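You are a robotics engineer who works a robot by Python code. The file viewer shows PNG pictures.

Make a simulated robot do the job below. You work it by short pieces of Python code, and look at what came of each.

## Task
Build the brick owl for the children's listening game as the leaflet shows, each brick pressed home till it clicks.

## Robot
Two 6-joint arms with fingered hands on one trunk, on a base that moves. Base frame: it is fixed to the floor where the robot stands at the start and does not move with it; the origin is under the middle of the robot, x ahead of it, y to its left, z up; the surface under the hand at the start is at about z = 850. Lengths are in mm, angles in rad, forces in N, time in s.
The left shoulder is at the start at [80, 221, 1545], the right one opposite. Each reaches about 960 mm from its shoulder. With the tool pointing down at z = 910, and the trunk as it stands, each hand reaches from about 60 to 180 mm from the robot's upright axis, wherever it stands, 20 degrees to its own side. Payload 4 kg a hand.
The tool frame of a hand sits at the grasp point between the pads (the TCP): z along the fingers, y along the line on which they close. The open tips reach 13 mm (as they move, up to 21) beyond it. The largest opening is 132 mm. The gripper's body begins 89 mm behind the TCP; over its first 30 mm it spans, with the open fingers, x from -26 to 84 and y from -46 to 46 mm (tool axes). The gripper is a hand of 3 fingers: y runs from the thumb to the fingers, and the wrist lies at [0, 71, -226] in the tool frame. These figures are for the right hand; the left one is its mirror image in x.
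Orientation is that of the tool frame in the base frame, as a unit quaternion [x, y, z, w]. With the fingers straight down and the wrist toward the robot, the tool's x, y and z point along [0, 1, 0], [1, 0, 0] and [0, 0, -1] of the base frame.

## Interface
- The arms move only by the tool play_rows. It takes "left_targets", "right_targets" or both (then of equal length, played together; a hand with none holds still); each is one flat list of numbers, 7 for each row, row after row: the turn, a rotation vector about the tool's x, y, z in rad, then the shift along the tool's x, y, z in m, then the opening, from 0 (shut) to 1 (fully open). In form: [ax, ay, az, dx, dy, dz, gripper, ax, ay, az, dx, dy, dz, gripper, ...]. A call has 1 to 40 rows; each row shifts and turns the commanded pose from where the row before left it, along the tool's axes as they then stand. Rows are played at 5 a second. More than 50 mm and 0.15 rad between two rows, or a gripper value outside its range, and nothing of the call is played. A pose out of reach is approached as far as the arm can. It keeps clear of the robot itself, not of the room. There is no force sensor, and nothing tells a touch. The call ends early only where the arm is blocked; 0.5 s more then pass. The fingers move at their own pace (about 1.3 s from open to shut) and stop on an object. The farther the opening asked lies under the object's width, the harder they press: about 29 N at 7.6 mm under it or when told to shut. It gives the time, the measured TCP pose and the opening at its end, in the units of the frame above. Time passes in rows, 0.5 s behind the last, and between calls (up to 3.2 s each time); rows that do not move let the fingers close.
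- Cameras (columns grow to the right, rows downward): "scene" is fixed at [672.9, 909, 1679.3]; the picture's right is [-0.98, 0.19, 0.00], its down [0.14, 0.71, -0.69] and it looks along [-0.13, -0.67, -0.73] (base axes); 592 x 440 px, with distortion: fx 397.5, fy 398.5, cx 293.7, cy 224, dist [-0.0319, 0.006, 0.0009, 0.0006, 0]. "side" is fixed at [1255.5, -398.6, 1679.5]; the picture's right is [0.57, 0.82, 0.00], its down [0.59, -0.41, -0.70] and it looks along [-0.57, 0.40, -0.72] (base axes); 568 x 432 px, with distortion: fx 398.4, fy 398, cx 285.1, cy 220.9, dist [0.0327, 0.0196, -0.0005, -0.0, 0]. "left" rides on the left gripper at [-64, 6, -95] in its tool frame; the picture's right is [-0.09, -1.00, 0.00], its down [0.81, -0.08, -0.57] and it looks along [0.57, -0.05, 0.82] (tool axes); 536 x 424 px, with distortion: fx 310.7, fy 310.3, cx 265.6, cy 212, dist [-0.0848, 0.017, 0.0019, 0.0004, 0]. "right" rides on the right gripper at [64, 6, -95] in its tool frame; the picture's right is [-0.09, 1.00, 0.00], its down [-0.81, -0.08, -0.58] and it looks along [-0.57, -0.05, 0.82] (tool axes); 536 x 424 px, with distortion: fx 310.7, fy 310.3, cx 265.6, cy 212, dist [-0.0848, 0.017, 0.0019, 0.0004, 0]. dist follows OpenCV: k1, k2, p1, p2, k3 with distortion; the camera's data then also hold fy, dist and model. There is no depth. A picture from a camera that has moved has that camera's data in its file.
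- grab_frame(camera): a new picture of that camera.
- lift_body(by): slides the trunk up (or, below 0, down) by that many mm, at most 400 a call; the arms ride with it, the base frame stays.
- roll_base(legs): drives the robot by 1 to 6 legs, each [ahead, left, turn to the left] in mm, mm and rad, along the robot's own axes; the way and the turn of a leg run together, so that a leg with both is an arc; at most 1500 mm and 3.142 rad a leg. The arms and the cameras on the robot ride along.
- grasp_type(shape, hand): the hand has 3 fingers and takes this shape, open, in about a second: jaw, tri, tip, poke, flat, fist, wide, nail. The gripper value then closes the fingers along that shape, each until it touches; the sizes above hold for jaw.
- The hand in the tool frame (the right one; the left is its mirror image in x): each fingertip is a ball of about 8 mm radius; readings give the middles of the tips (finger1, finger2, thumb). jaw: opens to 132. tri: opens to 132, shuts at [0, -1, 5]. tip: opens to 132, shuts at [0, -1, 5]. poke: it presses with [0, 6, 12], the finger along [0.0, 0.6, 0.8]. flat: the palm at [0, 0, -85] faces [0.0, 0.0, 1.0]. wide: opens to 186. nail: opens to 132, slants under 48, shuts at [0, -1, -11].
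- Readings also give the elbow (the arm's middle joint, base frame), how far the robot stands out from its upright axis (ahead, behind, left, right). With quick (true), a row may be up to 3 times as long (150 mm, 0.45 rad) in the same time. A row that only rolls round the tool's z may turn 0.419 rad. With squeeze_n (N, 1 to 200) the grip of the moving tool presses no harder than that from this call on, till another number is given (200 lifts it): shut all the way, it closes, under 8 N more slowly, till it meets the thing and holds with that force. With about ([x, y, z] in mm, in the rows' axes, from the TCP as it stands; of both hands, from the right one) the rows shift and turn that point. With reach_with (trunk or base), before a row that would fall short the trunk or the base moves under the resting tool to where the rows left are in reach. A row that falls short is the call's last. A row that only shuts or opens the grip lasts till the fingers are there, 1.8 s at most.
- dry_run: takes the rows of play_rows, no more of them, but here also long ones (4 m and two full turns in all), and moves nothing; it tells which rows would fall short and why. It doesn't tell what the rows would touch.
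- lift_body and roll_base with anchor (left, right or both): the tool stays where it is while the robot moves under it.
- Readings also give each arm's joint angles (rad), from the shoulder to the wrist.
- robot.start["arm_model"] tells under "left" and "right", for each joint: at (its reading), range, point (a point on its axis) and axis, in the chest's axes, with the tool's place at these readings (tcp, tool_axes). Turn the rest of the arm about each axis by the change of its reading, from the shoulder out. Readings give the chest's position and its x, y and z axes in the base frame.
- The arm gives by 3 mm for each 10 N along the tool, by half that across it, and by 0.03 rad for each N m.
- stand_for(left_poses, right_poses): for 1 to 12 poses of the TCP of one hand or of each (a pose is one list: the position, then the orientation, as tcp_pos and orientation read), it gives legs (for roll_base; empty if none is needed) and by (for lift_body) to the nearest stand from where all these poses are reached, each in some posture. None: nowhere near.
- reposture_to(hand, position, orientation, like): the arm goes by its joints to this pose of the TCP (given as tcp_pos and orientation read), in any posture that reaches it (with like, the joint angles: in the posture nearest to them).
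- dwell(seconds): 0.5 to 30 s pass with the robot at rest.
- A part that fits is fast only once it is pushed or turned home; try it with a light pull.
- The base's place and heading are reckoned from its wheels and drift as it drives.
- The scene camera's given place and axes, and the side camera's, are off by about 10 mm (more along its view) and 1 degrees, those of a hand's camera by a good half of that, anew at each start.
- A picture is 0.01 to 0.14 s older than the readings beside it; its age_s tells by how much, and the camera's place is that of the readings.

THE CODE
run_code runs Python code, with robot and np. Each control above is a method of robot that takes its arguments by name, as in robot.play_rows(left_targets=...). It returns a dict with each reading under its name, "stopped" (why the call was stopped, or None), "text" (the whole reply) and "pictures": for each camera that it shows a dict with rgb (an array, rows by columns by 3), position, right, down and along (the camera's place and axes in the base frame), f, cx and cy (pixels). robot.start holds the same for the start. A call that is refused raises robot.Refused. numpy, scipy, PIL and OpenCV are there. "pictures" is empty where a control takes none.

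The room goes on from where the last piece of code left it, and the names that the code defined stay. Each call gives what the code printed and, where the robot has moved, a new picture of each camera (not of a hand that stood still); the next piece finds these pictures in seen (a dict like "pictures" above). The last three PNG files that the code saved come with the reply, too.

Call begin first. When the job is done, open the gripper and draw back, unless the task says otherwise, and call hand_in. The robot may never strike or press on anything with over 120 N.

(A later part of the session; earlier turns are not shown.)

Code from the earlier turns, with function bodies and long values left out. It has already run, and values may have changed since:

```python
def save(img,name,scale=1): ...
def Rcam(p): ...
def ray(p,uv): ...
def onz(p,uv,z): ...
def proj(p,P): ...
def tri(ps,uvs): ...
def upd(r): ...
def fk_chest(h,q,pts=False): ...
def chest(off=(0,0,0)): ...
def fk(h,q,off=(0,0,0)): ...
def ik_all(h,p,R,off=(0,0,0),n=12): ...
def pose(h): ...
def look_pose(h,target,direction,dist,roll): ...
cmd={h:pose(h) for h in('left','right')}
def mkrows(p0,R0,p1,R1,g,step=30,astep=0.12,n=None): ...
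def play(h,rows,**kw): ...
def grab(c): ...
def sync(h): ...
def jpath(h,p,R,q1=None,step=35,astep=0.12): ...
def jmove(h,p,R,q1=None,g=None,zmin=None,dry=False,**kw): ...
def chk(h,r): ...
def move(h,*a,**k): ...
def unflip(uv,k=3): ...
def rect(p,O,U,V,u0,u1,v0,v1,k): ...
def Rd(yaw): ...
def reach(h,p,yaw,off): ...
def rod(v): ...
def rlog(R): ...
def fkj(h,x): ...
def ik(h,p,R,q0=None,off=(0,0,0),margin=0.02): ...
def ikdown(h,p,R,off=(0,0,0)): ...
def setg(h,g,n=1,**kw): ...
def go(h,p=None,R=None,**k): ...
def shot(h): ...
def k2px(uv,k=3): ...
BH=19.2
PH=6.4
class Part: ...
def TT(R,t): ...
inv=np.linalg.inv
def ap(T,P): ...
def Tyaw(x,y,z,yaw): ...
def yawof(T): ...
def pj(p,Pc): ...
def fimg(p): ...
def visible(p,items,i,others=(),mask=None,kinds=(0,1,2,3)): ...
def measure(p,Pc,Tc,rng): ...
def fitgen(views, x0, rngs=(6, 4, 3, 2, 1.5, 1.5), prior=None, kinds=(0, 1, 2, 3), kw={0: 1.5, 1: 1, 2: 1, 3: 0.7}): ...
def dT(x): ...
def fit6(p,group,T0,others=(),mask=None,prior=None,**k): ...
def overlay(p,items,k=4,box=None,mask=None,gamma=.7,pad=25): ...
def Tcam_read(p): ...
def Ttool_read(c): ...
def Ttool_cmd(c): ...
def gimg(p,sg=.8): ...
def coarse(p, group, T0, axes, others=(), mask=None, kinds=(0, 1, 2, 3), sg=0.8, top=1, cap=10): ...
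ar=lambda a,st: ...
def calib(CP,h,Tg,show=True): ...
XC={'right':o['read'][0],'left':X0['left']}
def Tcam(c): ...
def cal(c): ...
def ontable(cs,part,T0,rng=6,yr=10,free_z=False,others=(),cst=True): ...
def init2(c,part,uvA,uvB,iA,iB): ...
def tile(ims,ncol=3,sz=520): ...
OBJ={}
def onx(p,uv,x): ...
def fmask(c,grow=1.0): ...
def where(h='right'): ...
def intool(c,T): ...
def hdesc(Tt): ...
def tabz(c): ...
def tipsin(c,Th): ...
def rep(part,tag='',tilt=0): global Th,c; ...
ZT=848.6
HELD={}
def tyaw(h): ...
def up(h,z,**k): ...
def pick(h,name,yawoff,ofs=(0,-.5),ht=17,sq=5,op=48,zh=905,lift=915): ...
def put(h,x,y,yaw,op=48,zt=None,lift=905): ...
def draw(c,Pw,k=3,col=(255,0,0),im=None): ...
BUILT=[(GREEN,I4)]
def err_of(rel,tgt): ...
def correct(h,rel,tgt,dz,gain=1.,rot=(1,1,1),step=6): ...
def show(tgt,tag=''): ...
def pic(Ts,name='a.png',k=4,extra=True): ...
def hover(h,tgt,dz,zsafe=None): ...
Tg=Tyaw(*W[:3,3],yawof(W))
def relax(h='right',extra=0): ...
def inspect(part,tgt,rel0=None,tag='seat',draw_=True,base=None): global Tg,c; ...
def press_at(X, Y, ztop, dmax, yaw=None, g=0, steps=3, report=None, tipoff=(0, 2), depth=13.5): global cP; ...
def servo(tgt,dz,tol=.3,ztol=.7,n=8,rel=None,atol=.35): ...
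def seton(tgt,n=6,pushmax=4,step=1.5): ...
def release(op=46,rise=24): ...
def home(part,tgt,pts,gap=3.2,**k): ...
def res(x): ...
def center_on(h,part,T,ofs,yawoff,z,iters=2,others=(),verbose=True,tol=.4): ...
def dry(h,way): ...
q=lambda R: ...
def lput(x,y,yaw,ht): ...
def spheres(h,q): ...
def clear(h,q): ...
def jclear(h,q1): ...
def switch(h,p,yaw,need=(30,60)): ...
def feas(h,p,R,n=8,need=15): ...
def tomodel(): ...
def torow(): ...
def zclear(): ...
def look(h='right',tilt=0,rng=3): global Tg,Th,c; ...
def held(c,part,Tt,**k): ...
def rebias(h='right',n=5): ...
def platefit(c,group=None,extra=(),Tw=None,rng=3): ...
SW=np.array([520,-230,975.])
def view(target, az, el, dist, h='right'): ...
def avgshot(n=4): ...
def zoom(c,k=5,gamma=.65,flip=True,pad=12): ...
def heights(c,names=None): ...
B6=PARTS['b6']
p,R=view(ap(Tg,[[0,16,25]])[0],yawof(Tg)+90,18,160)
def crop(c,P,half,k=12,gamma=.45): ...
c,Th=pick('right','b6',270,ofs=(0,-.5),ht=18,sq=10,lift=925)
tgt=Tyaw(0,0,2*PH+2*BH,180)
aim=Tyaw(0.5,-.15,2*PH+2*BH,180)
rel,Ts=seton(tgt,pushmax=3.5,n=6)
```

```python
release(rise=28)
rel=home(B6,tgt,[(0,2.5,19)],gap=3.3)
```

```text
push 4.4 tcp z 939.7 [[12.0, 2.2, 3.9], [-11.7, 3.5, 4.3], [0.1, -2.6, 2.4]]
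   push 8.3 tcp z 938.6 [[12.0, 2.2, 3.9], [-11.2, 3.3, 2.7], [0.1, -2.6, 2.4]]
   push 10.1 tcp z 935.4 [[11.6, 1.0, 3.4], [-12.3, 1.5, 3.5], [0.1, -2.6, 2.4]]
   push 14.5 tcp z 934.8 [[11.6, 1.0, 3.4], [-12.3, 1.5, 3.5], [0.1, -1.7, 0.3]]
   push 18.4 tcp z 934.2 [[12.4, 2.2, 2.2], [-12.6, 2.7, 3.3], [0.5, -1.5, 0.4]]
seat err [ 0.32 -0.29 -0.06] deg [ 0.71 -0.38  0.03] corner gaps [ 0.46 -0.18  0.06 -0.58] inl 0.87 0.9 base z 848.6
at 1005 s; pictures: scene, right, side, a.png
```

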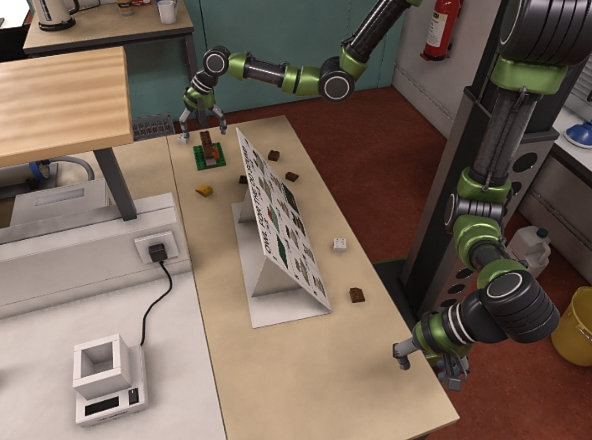

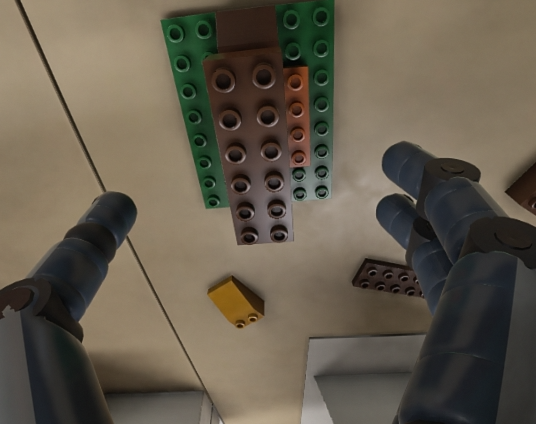

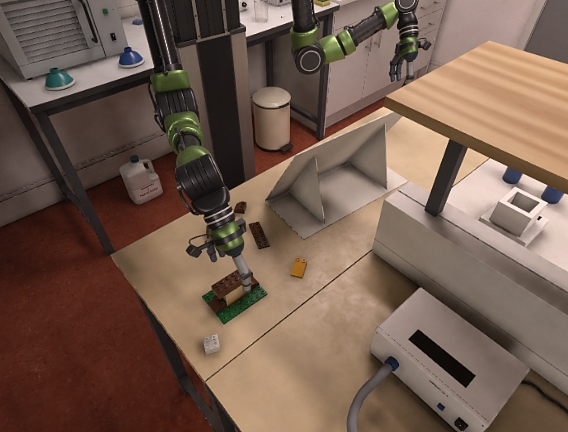

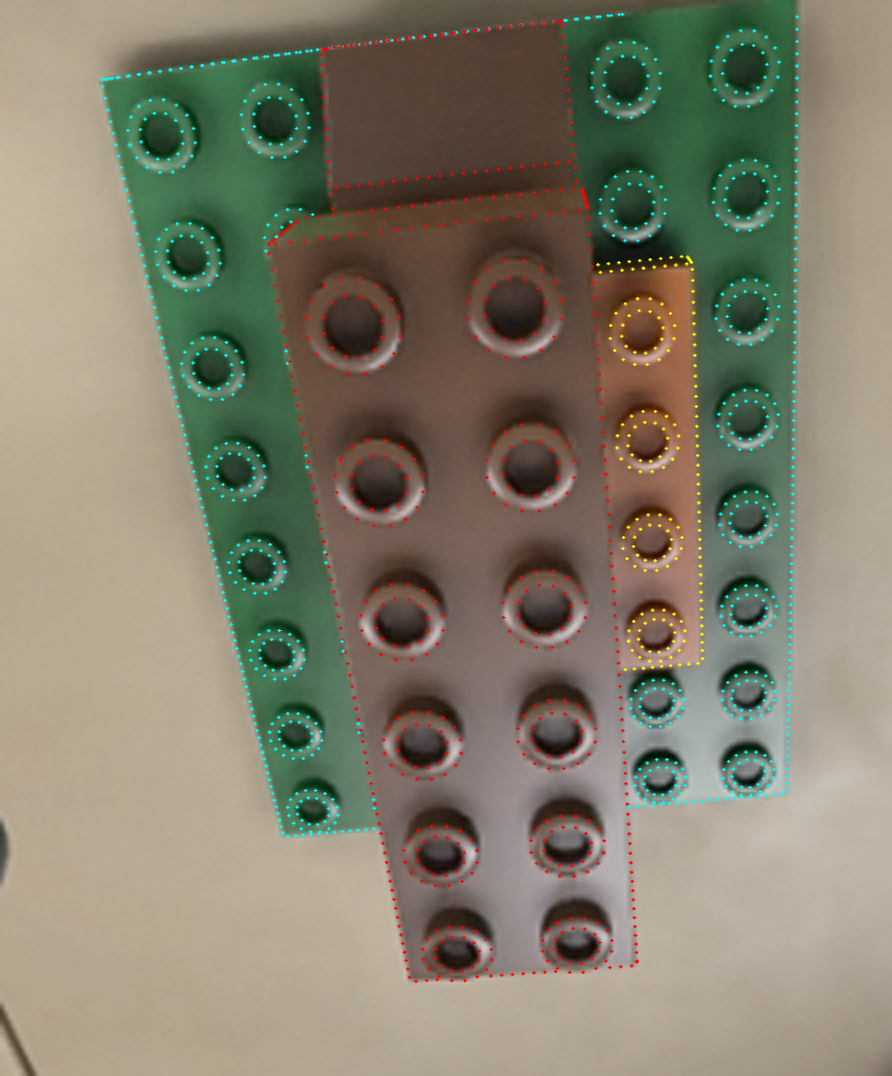

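```python
rel=home(B6,tgt,[(8,6,18)],gap=0.3)
```

```text
push 5.8 tcp z 938.1 [[11.9, 2.2, 3.7], [-11.6, 3.5, 4.1], [0.1, -2.8, 2.8]]
   push 10.3 tcp z 937.6 [[11.9, 2.2, 3.7], [-11.5, 2.9, 2.9], [0.1, -2.8, 2.8]]
   push 13.8 tcp z 936.1 [[11.7, 1.9, 2.3], [-11.5, 2.9, 2.9], [0.1, -2.8, 2.8]]
   push 18.1 tcp z 936.2 [[11.7, 1.9, 2.3], [-12.6, 2.6, 1.6], [0.1, -2.8, 2.8]]
seat err [0.12 0.03 0.23] deg [ 0.33 -0.23  0.03] corner gaps [ 0.51  0.12  0.33 -0.06] inl 0.9 0.94 base z 848.2
at 1020 s; pictures: scene, right, side, a.png
```

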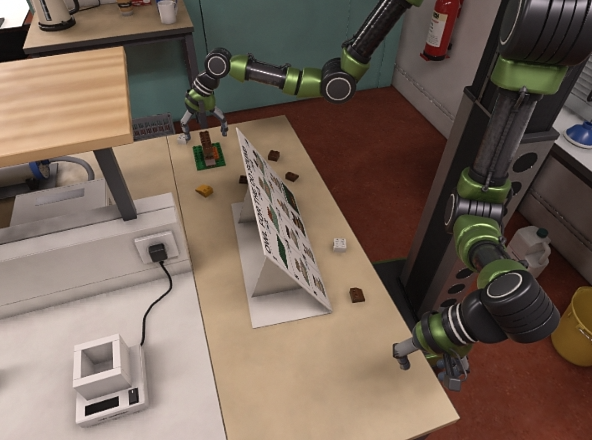

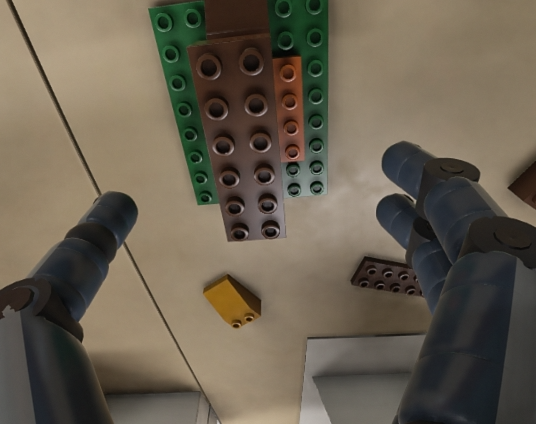

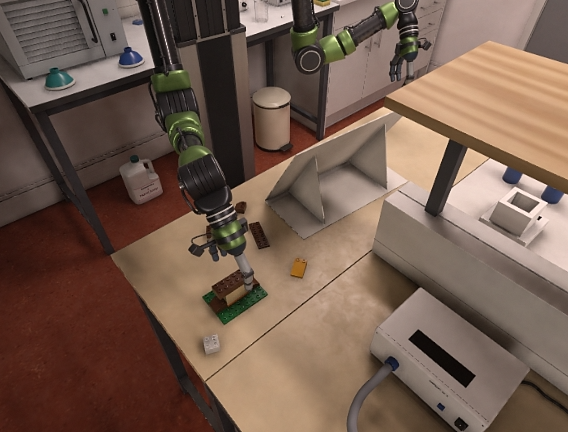

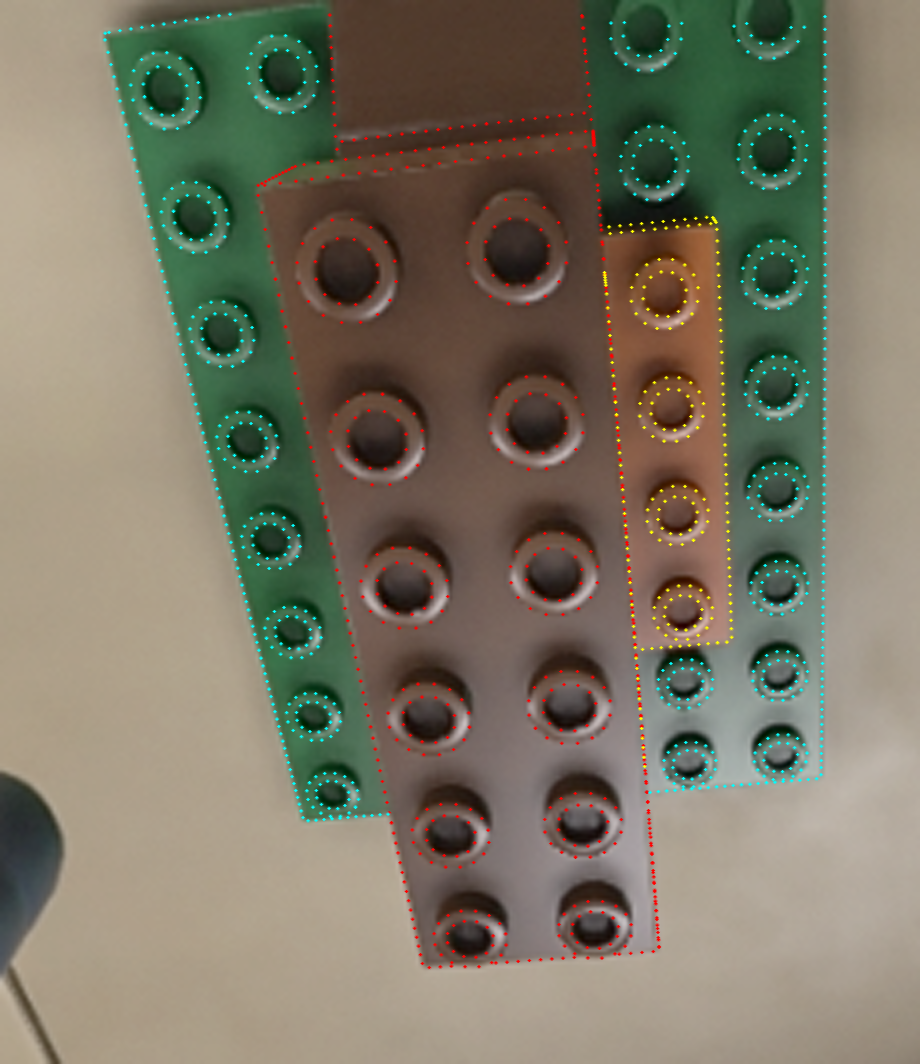

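```python
BUILT.append((B6,tgt))
BK=OBJ['beak'][0];print(BK.V)
up('right',zclear()+5)
OBJ['beak'][1][2,3]=ZT
T=OBJ['beak'][1];R=Rd(yawof(T)+270);p=T[:3,3]-R[:,0]*8;p[2]=cmd['right'][0][2]
go('right',p,R,g=48/132,step=20)
up('right',915,hold=2)
c=shot('right');T,info=ontable([c],BK,T,free_z=True,rng=8,yr=6);print(T[:3,3],yawof(T),info);OBJ['beak'][1]=T
save(overlay(c,[(BK,inv(Tcam(c))@T)],k=5,mask=fmask(c)),'a.png')
```

```text
[[-23.9 -15.9   0. ]
 [ 23.9 -15.9   0. ]
 [ 23.9 -15.9   6.4]
 [ -8.  -15.9  19.2]
 [-23.9 -15.9  19.2]
 [-23.9  15.9   0. ]
 [ 23.9  15.9   0. ]
 [ 23.9  15.9   6.4]
 [ -8.   15.9  19.2]
 [-23.9  15.9  19.2]]
right at [754.1 -12.  961.5] err [-0.67 -0.25 -3.  ] rot err [-0.0089, -0.0002, -0.0034] w 47.9 t 1023.4
[759.26 -20.27 848.01] -51.17575469833545 {'n': 212, 'inl': 0.9, 'med': 0.23, 'w': 1.07}
at 1024 s; pictures: scene, right, side, a.png
```

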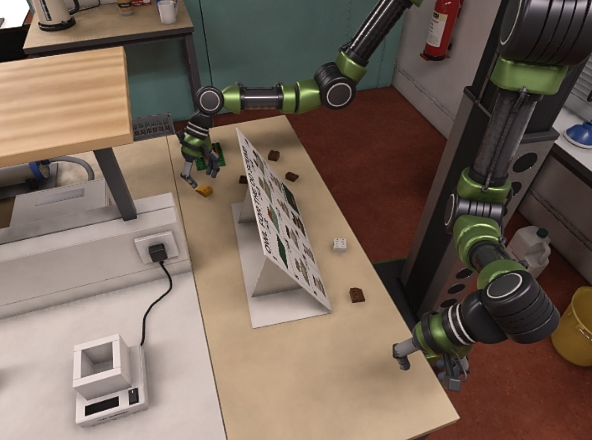

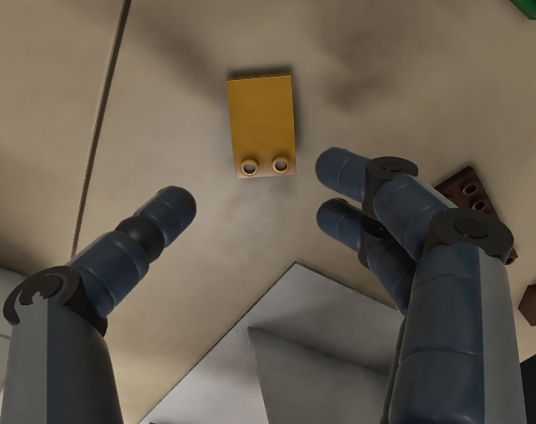

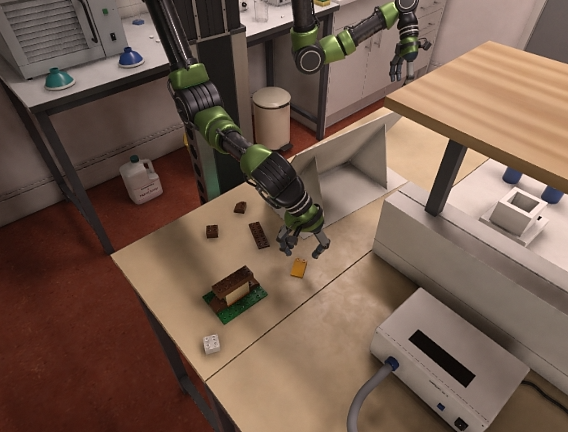

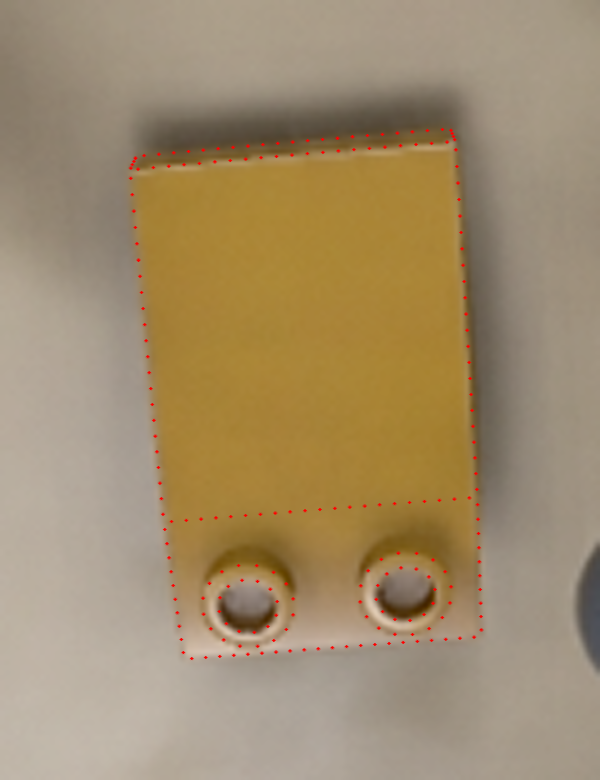

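```python
c,Th=pick('right','beak',270,ofs=(8,-.5),ht=17.3,sq=7,lift=930)
save(overlay(c,[(BK,inv(XC['right'])@Th)],k=4,mask=fmask(c)),'a.png');print(tipsin(c,Th))
```

```text
before grip pos [ 8.42 -0.93 17.18] tilt(x,y) [0.23 0.27] yaw -0.18
held pos [ 8.4  -0.52 16.84] tilt(x,y) [-0.34 -0.07] yaw -1.02 {'n': 174, 'inl': 0.98, 'med': 0.2, 'w': 1.04} w 28.8
lifted pos [ 8.27 -0.55 16.94] tilt(x,y) [0.04 0.14] yaw -0.89 {'n': 175, 'inl': 0.96, 'med': 0.17, 'w': 1.01} w 28.7
[[  3.08 -22.27  11.  ]
 [-20.13 -22.41  12.08]
 [ -7.05  21.3   13.68]]
at 1032 s; pictures: scene, right, side, a.png
```

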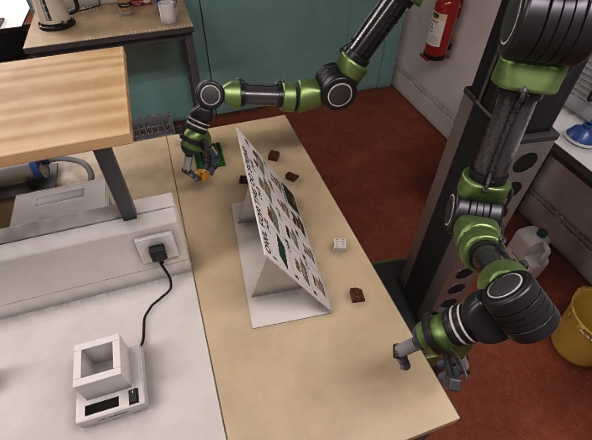

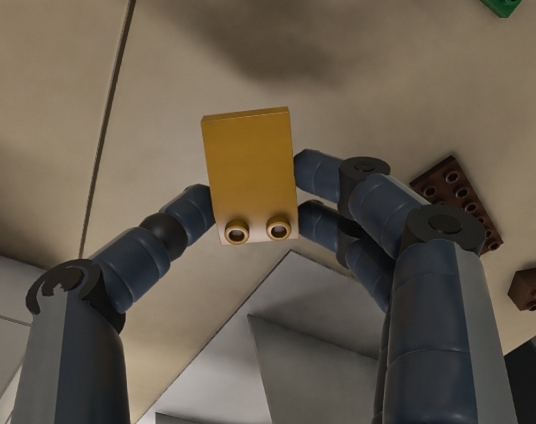

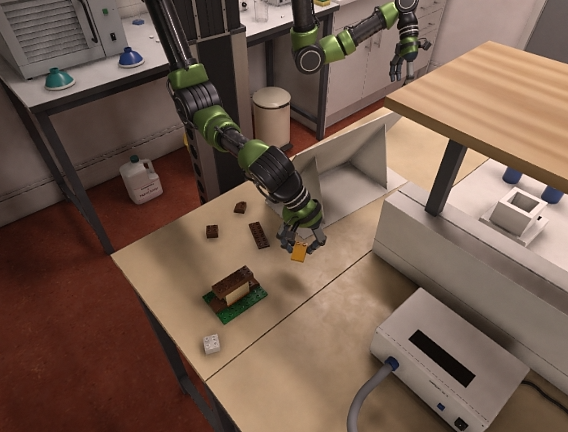

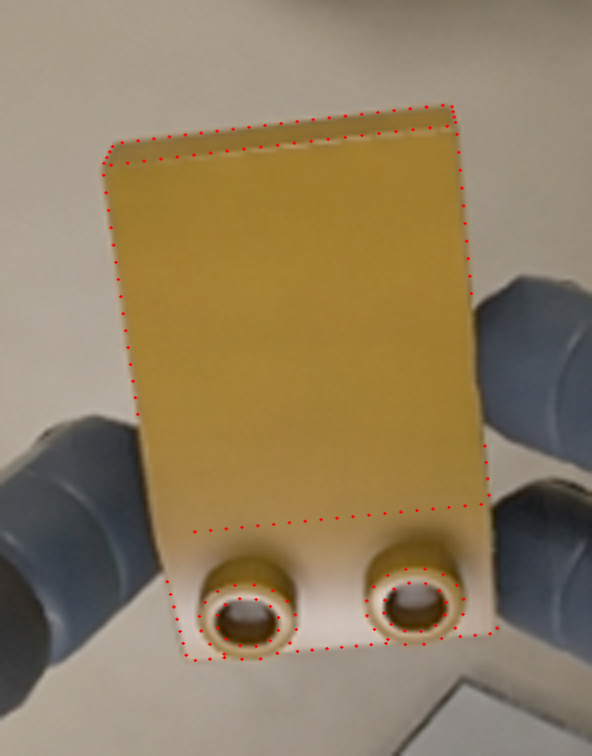

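```python
up('right',975)
go('right',[640,-110,975],Rd(218),verbose=False,step=25)
go('right',SW,Rd(215),verbose=False,step=25)
switch('right',SW,105)
rebias()
rep(BK,'after switch',tilt=2);HELD['right']=('beak',Th)
tgt=Tyaw(0,8,2*PH+3*BH,90)
hover('right',tgt,20,zsafe=975)
rel,Ts=show(tgt);pic(Ts,k=3)
```

```text
switch [ 0.28 -0.01  0.    2.02 -0.58 -1.6  -2.25] clear [193.83  98.5 ]
right at [ 517.8 -227.5  974.6] err [-2.2  2.5 -0.4] rot err [-0.0065, 0.0032, -0.0052] t 1045.4
bias [-0.96  1.58 -0.78]
after switch pos [ 8.22 -0.65 17.45] tilt(x,y) [-0.57  0.93] yaw -0.50 0.91 w 27.9 cmd z 976.2 976.1 [[3.4, -22.2, 11.8], [-19.8, -22.5, 13.1], [-7.0, 21.3, 14.0]]
 err [-2.28  2.29 21.  ] deg [ 0.94  1.97 -0.17] inl 0.88 0.85 n 1334 w 27.9 inhand [ 8.46 -0.76 17.24] push 2.4
at 1053 s; pictures: scene, right, side, a.png
```

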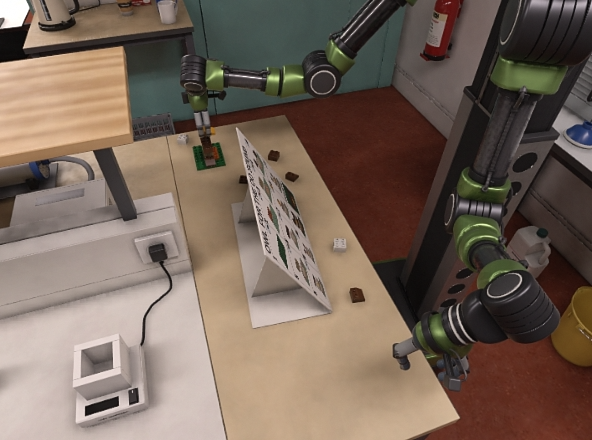

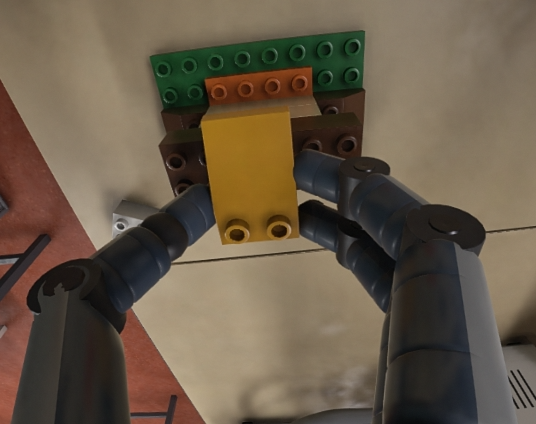

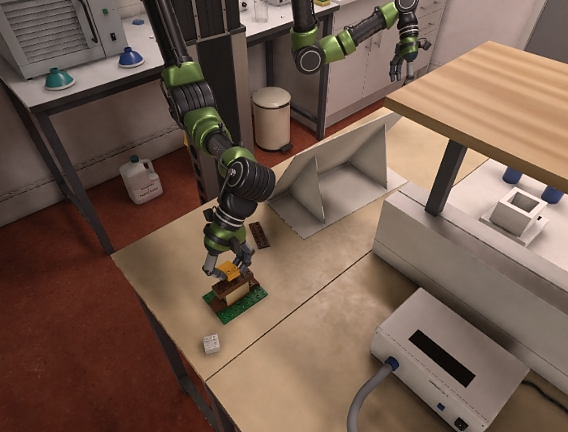

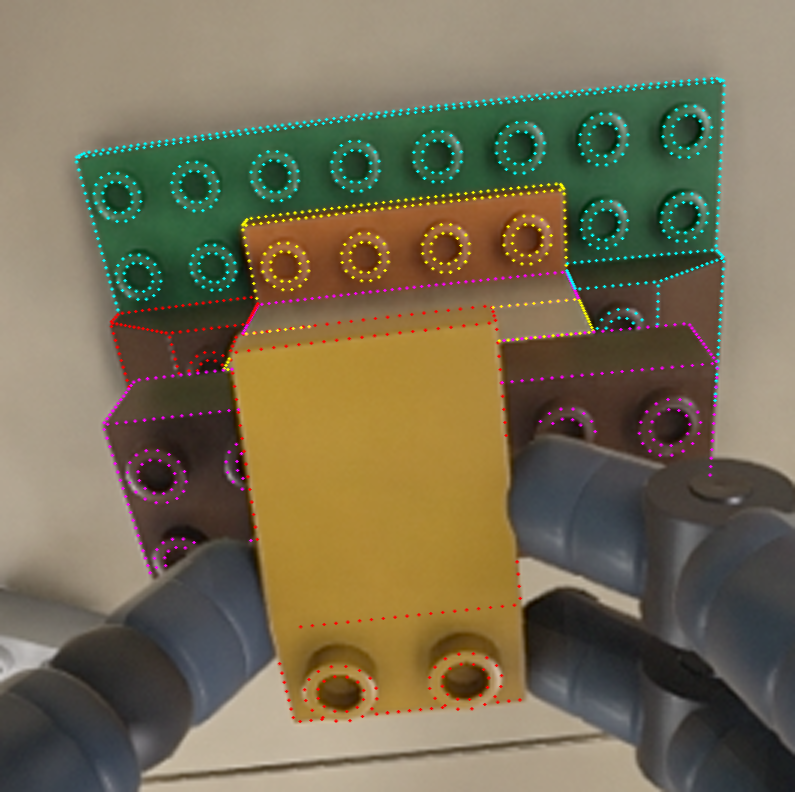

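```python
aim=Tyaw(-.1,8-.3,2*PH+3*BH,90)
correct('right',rel,aim,11,rot=(.7,.8,1));rel,Ts=show(tgt)
rel,Ts=servo(aim,6.3,rel=rel)
pic(Ts,k=3)
```

```text
err [ 0.2  -0.72 11.52] deg [-0.5  -0.2   0.15] inl 0.87 0.82 n 1366 w 27.9 inhand [ 8.28 -0.65 17.39] push 0.9
servo err [-0.1  -0.28  5.99] deg [-0.41 -0.04  0.02] inl 0.88 0.83 n 1298 w 27.9 inhand [ 8.38 -0.69 17.3 ] push 1.5
at 1055 s; pictures: scene, right, side, a.png
```

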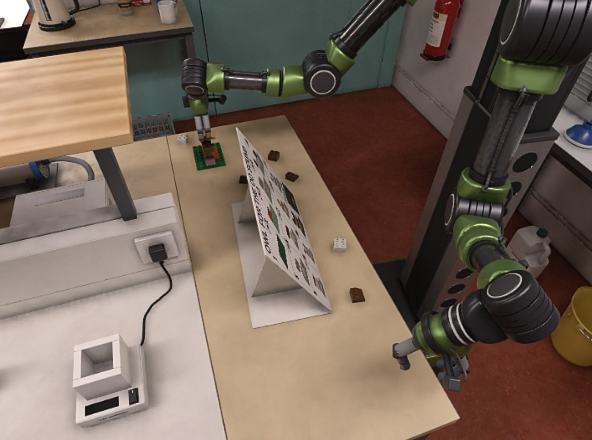

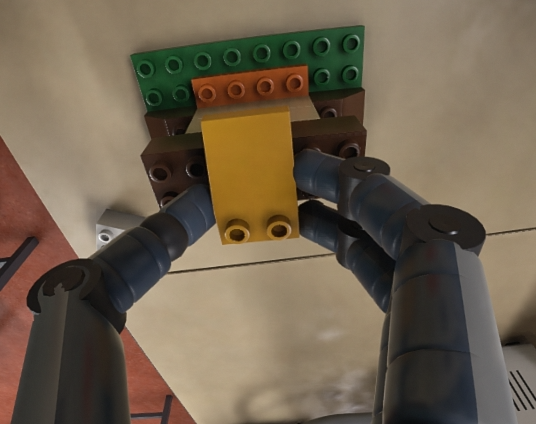

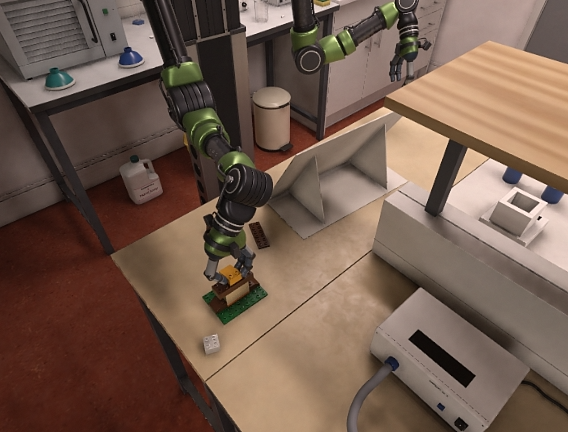

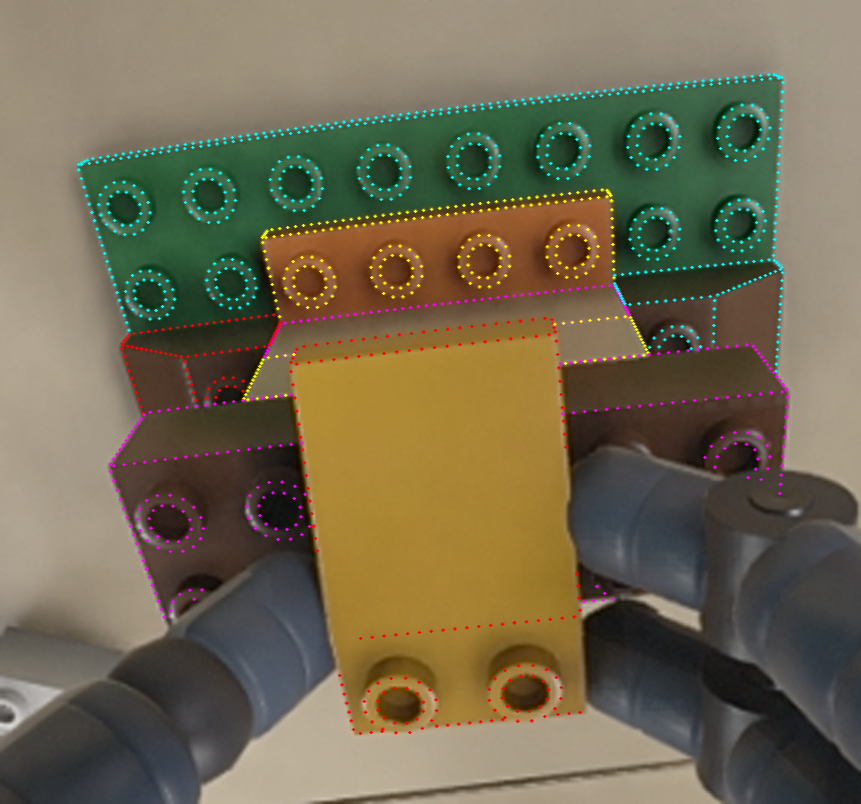

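```python
rel,Ts=seton(tgt,pushmax=4.5,n=6)
print(tipsin(c,Th))
pic(Ts,k=3)
```

```text
set err [ 0.33 -0.45  4.3 ] deg [-0.38 -0.   -0.  ] inl 0.93 0.84 n 1290 w 27.9 inhand [ 8.46 -0.69 17.21] push 1.4
set err [-0.04  0.08  3.35] deg [ 0.12 -0.26  0.08] inl 0.9 0.83 n 1289 w 27.9 inhand [ 8.58 -0.59 16.97] push 1.7
set err [-0.01  0.08  3.32] deg [ 0.18 -0.38  0.19] inl 0.9 0.83 n 1288 w 27.9 inhand [ 8.6  -0.49 16.83] push 3.1
set err [-0.08  0.05  3.24] deg [0.2  0.02 0.06] inl 0.85 0.85 n 1287 w 28.2 inhand [ 8.56 -0.51 16.7 ] push 4.4
set err [-0.04  0.18  3.24] deg [0.52 0.18 0.01] inl 0.87 0.8 n 1288 w 28.3 inhand [ 8.71 -0.37 16.47] push 5.7
[[  3.14 -21.93  10.73]
 [-20.01 -22.15  12.68]
 [ -7.09  21.63  13.19]]
at 1057 s; pictures: scene, right, side, a.png
```

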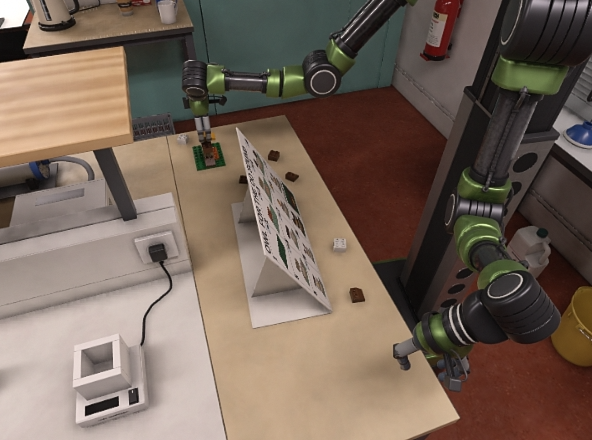

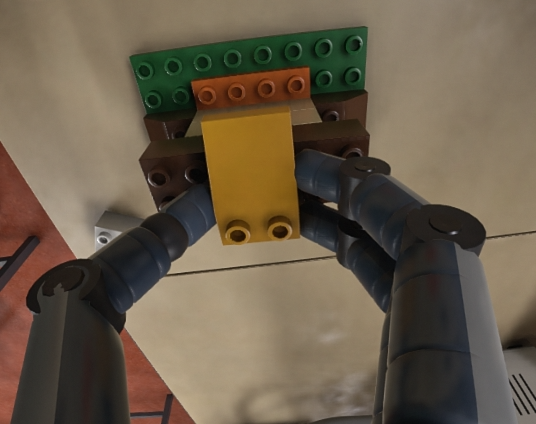

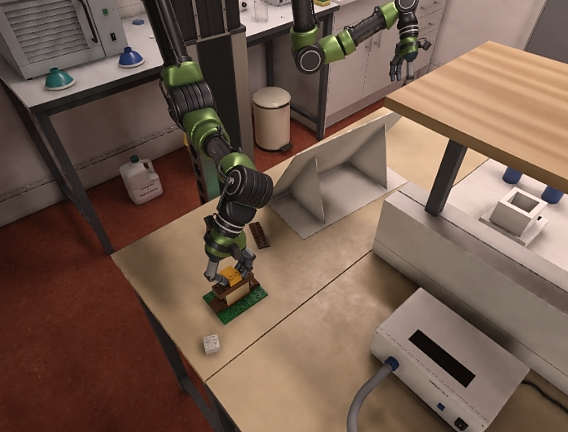

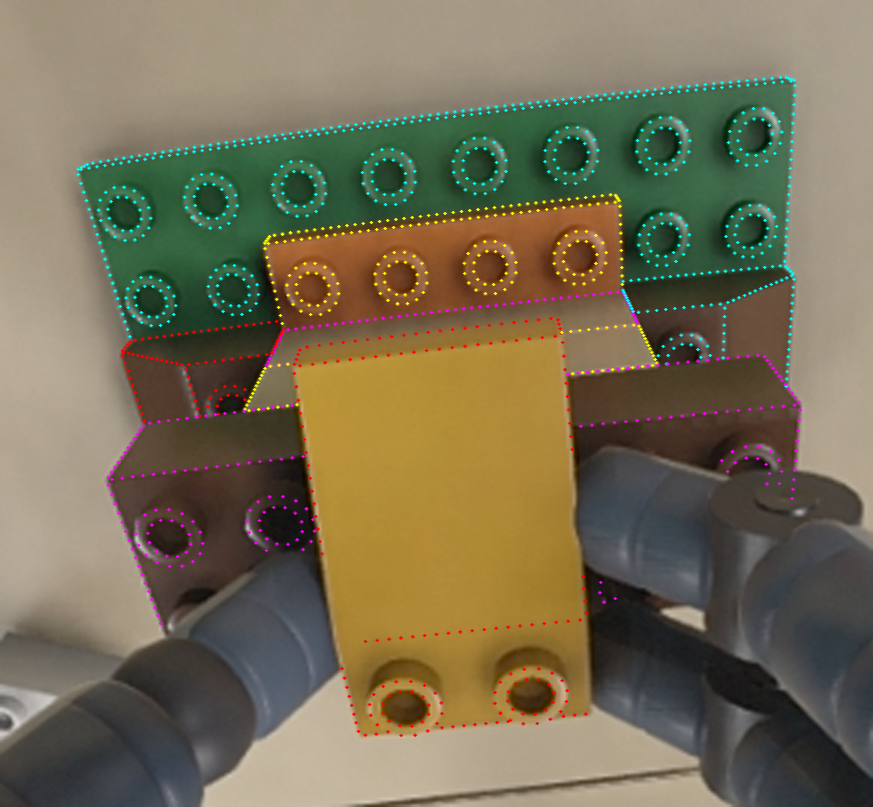

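```python
release(rise=28)
rebias()
rel=home(BK,tgt,[(0,-3,13)],gap=3.2,tipoff=(-12,3),depth=12,yaw=yawof(Tg))
```

```text
bias [ 1.47 -1.72  1.22]
   push 2.2 tcp z 955.1 [[12.5, 2.4, 5.5], [-12.4, 2.2, 4.1], [0.3, -4.9, 3.3]]
   push 5.9 tcp z 953.8 [[12.5, 2.4, 5.5], [-12.4, 2.2, 3.0], [-0.1, -3.6, 2.7]]
   push 10.6 tcp z 953.5 [[12.1, 2.2, 4.3], [-12.4, 2.2, 3.0], [-0.5, -4.6, 2.4]]
   push 12.3 tcp z 952.8 [[12.1, 2.2, 4.3], [-12.4, 2.2, 3.0], [-0.5, -4.6, 2.4]]
seat err [0.   0.37 2.5 ] deg [ 7.7  -0.22 -0.07] corner gaps [-0.64  5.76 -0.76  5.64] inl 0.95 0.87 base z 847.5
at 1078 s; pictures: scene, right, side, a.png
```

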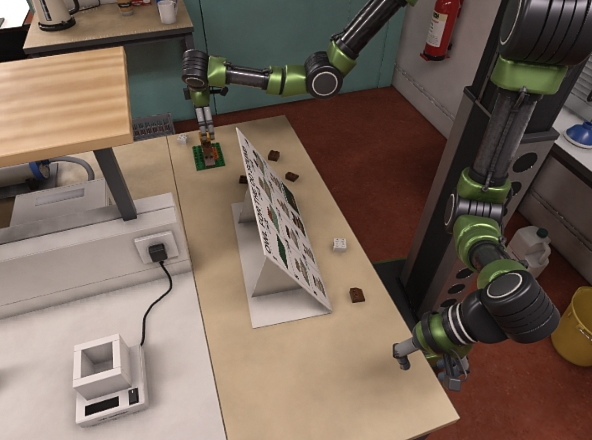

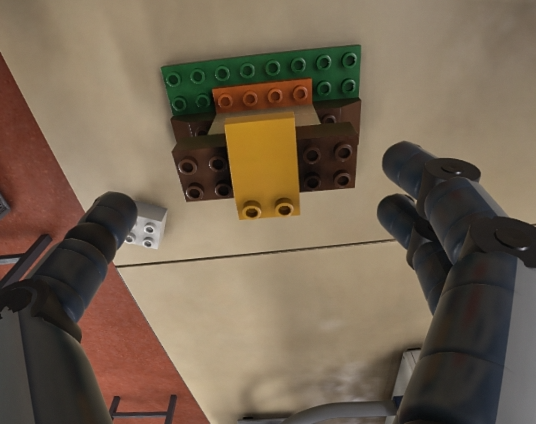

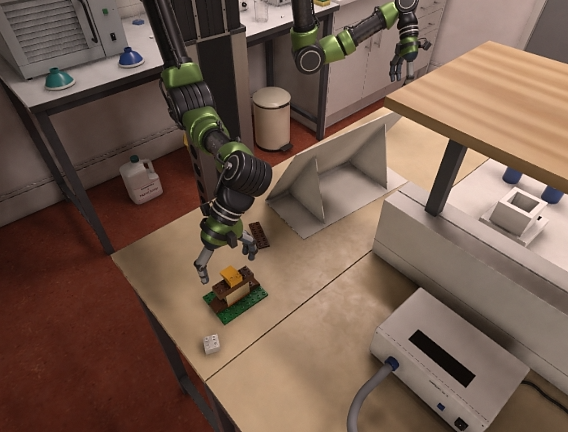

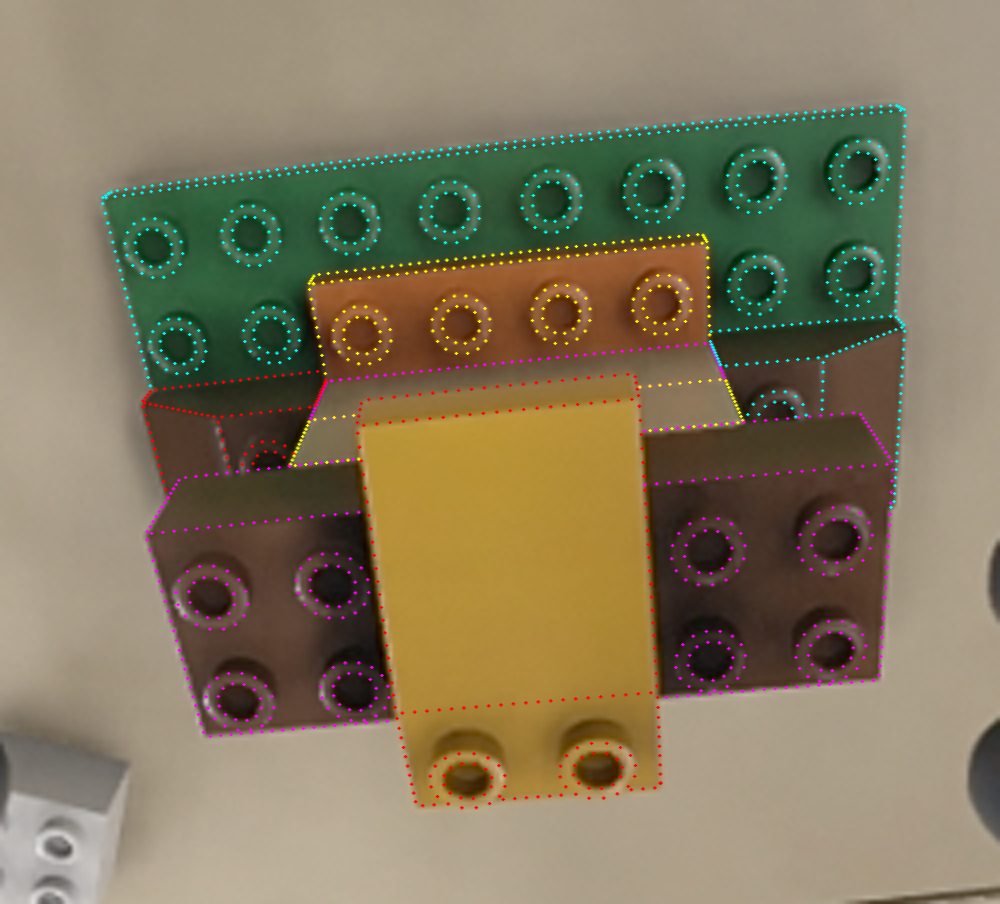

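```python
def press_slope(part,tgt,rel,X,Y,ztop,d,**k):
    BUILT.append((part,rel))
    try: press_at(X,Y,ztop,d,**k)
    finally: BUILT.pop()
    up('right',cmd['right'][0][2]+6)
    setg('right',100/132);return inspect(part,tgt,rel0=rel)
rel=press_slope(BK,tgt,rel,0,8,89.5,13,tipoff=(-12,3),depth=12,yaw=yawof(Tg))
```

```text
push 4.4 tcp z 949.5 [[12.1, 2.9, 5.0], [-12.0, 3.7, 2.2], [0.2, -3.0, 3.0]]
   push 9.5 tcp z 949.6 [[12.1, 2.9, 5.0], [-11.8, 2.2, 2.6], [0.2, -3.0, 3.0]]
   push 12.6 tcp z 949.2 [[12.1, 2.9, 5.0], [-11.8, 2.2, 2.6], [0.2, -3.0, 3.0]]
seat err [-0.26 -0.31 -0.34] deg [ 1.29  0.43 -0.17] corner gaps [-1.    0.08 -0.76  0.31] inl 0.95 0.91 base z 848.6
at 1094 s; pictures: scene, right, side, a.png
```

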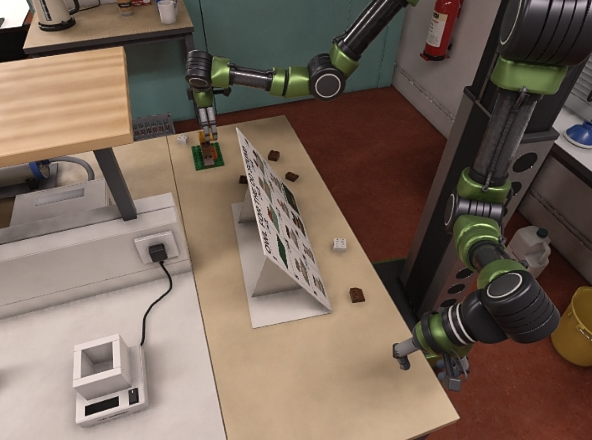

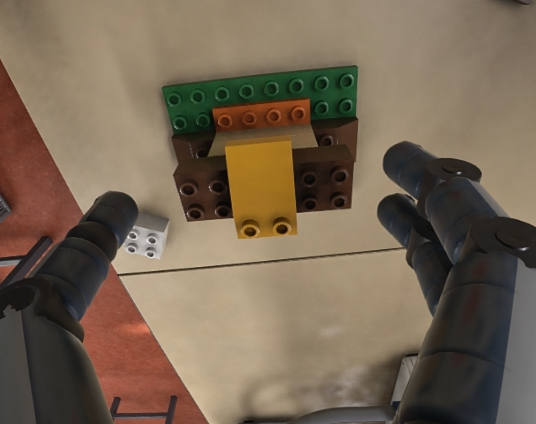

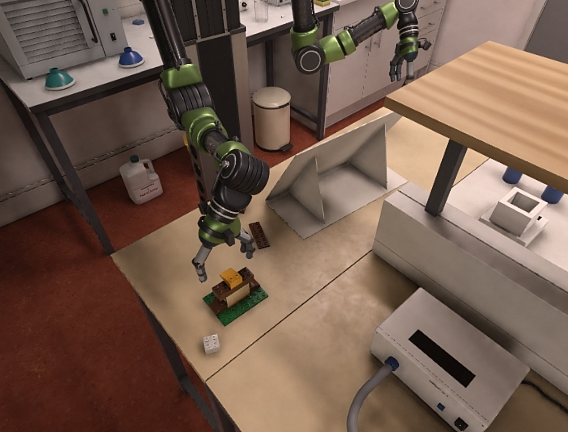

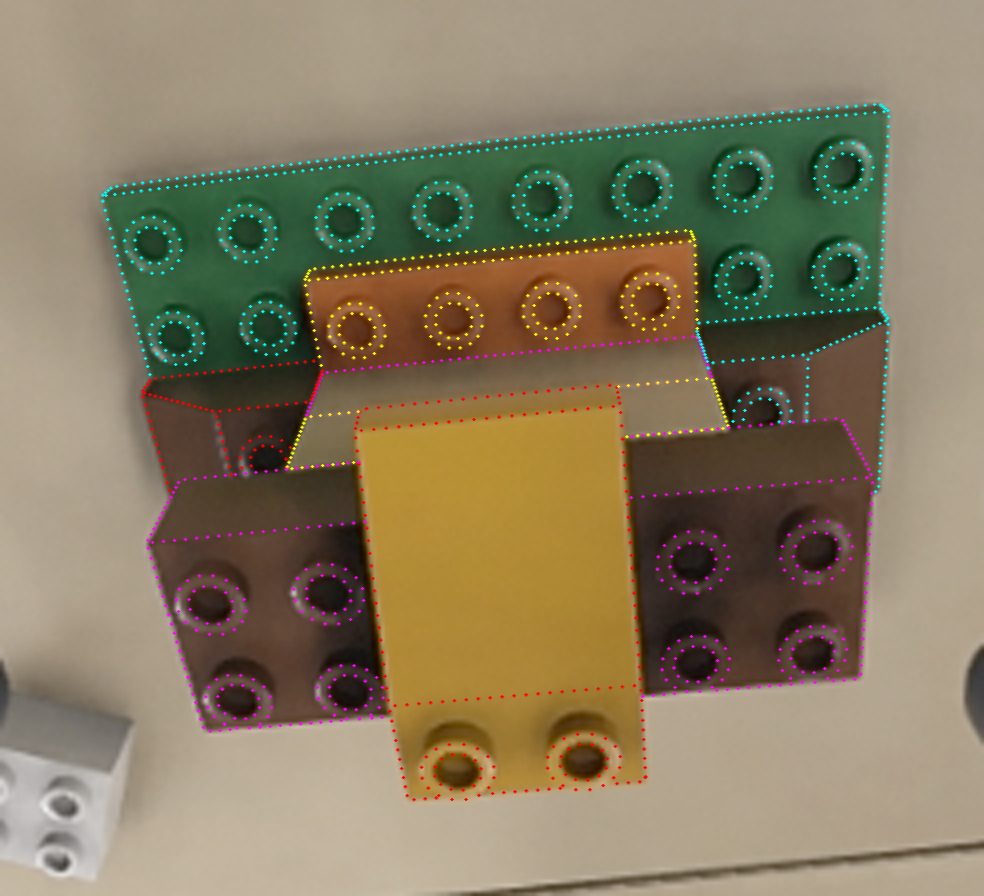

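```python
rel=press_slope(BK,tgt,rel,0,9,87.5,15,tipoff=(-12,3),depth=12,yaw=yawof(Tg))
BUILT.append((BK,tgt))
up('right',985)
p,R=view(ap(Tg,[[0,16,55]])[0],yawof(Tg)+90,15,175)
print(p)
go('right',[660,-205,985],g=1,verbose=False)
go('right',p+Tg[:3,1]*10+[0,0,30],R,g=1,verbose=False,step=20)
go('right',p,R,hold=2,step=10)
c=avgshot();im,Ts,i2=zoom(c,k=5);save(im,'b.png');print(i2);heights(c)
```

```text
push 5.7 tcp z 948.8 [[12.1, 3.4, 3.5], [-12.1, 1.8, 3.1], [0.0, -2.4, 3.7]]
   push 9.2 tcp z 947.3 [[12.1, 3.4, 3.5], [-11.8, 0.4, 2.5], [0.0, -2.4, 3.7]]
   push 12.8 tcp z 945.9 [[12.1, 3.4, 3.5], [-12.1, 0.8, 0.5], [0.0, -2.4, 3.7]]
   push 14.3 tcp z 945.2 [[12.1, 3.4, 3.5], [-12.5, 0.5, -0.2], [0.3, -1.9, 2.1]]
seat err [-0.15 -0.22 -0.26] deg [ 1.53 -0.08  0.09] corner gaps [-0.88  0.4  -0.92  0.36] inl 0.91 0.9 base z 849.1
[ 680.04 -214.99  916.13]
right at [ 678.6 -213.7  914.2] err [-1.44  1.29 -1.93] rot err [-0.0037, 0.0013, -0.0098] w 132.0 t 1114.9
{'n': 1816, 'inl': 0.75, 'med': 0.37, 'w': 1.0}
dz [0.28 0.09 0.78 0.8  0.83 0.42 1.03] tilt [-0.08 -0.04 -0.48 -1.54  0.55 -0.01 -0.45] {'n': 1206, 'inl': 0.91, 'med': 0.25, 'w': 0.72}
at 1115 s; pictures: scene, right, side, a.png, b.png
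```

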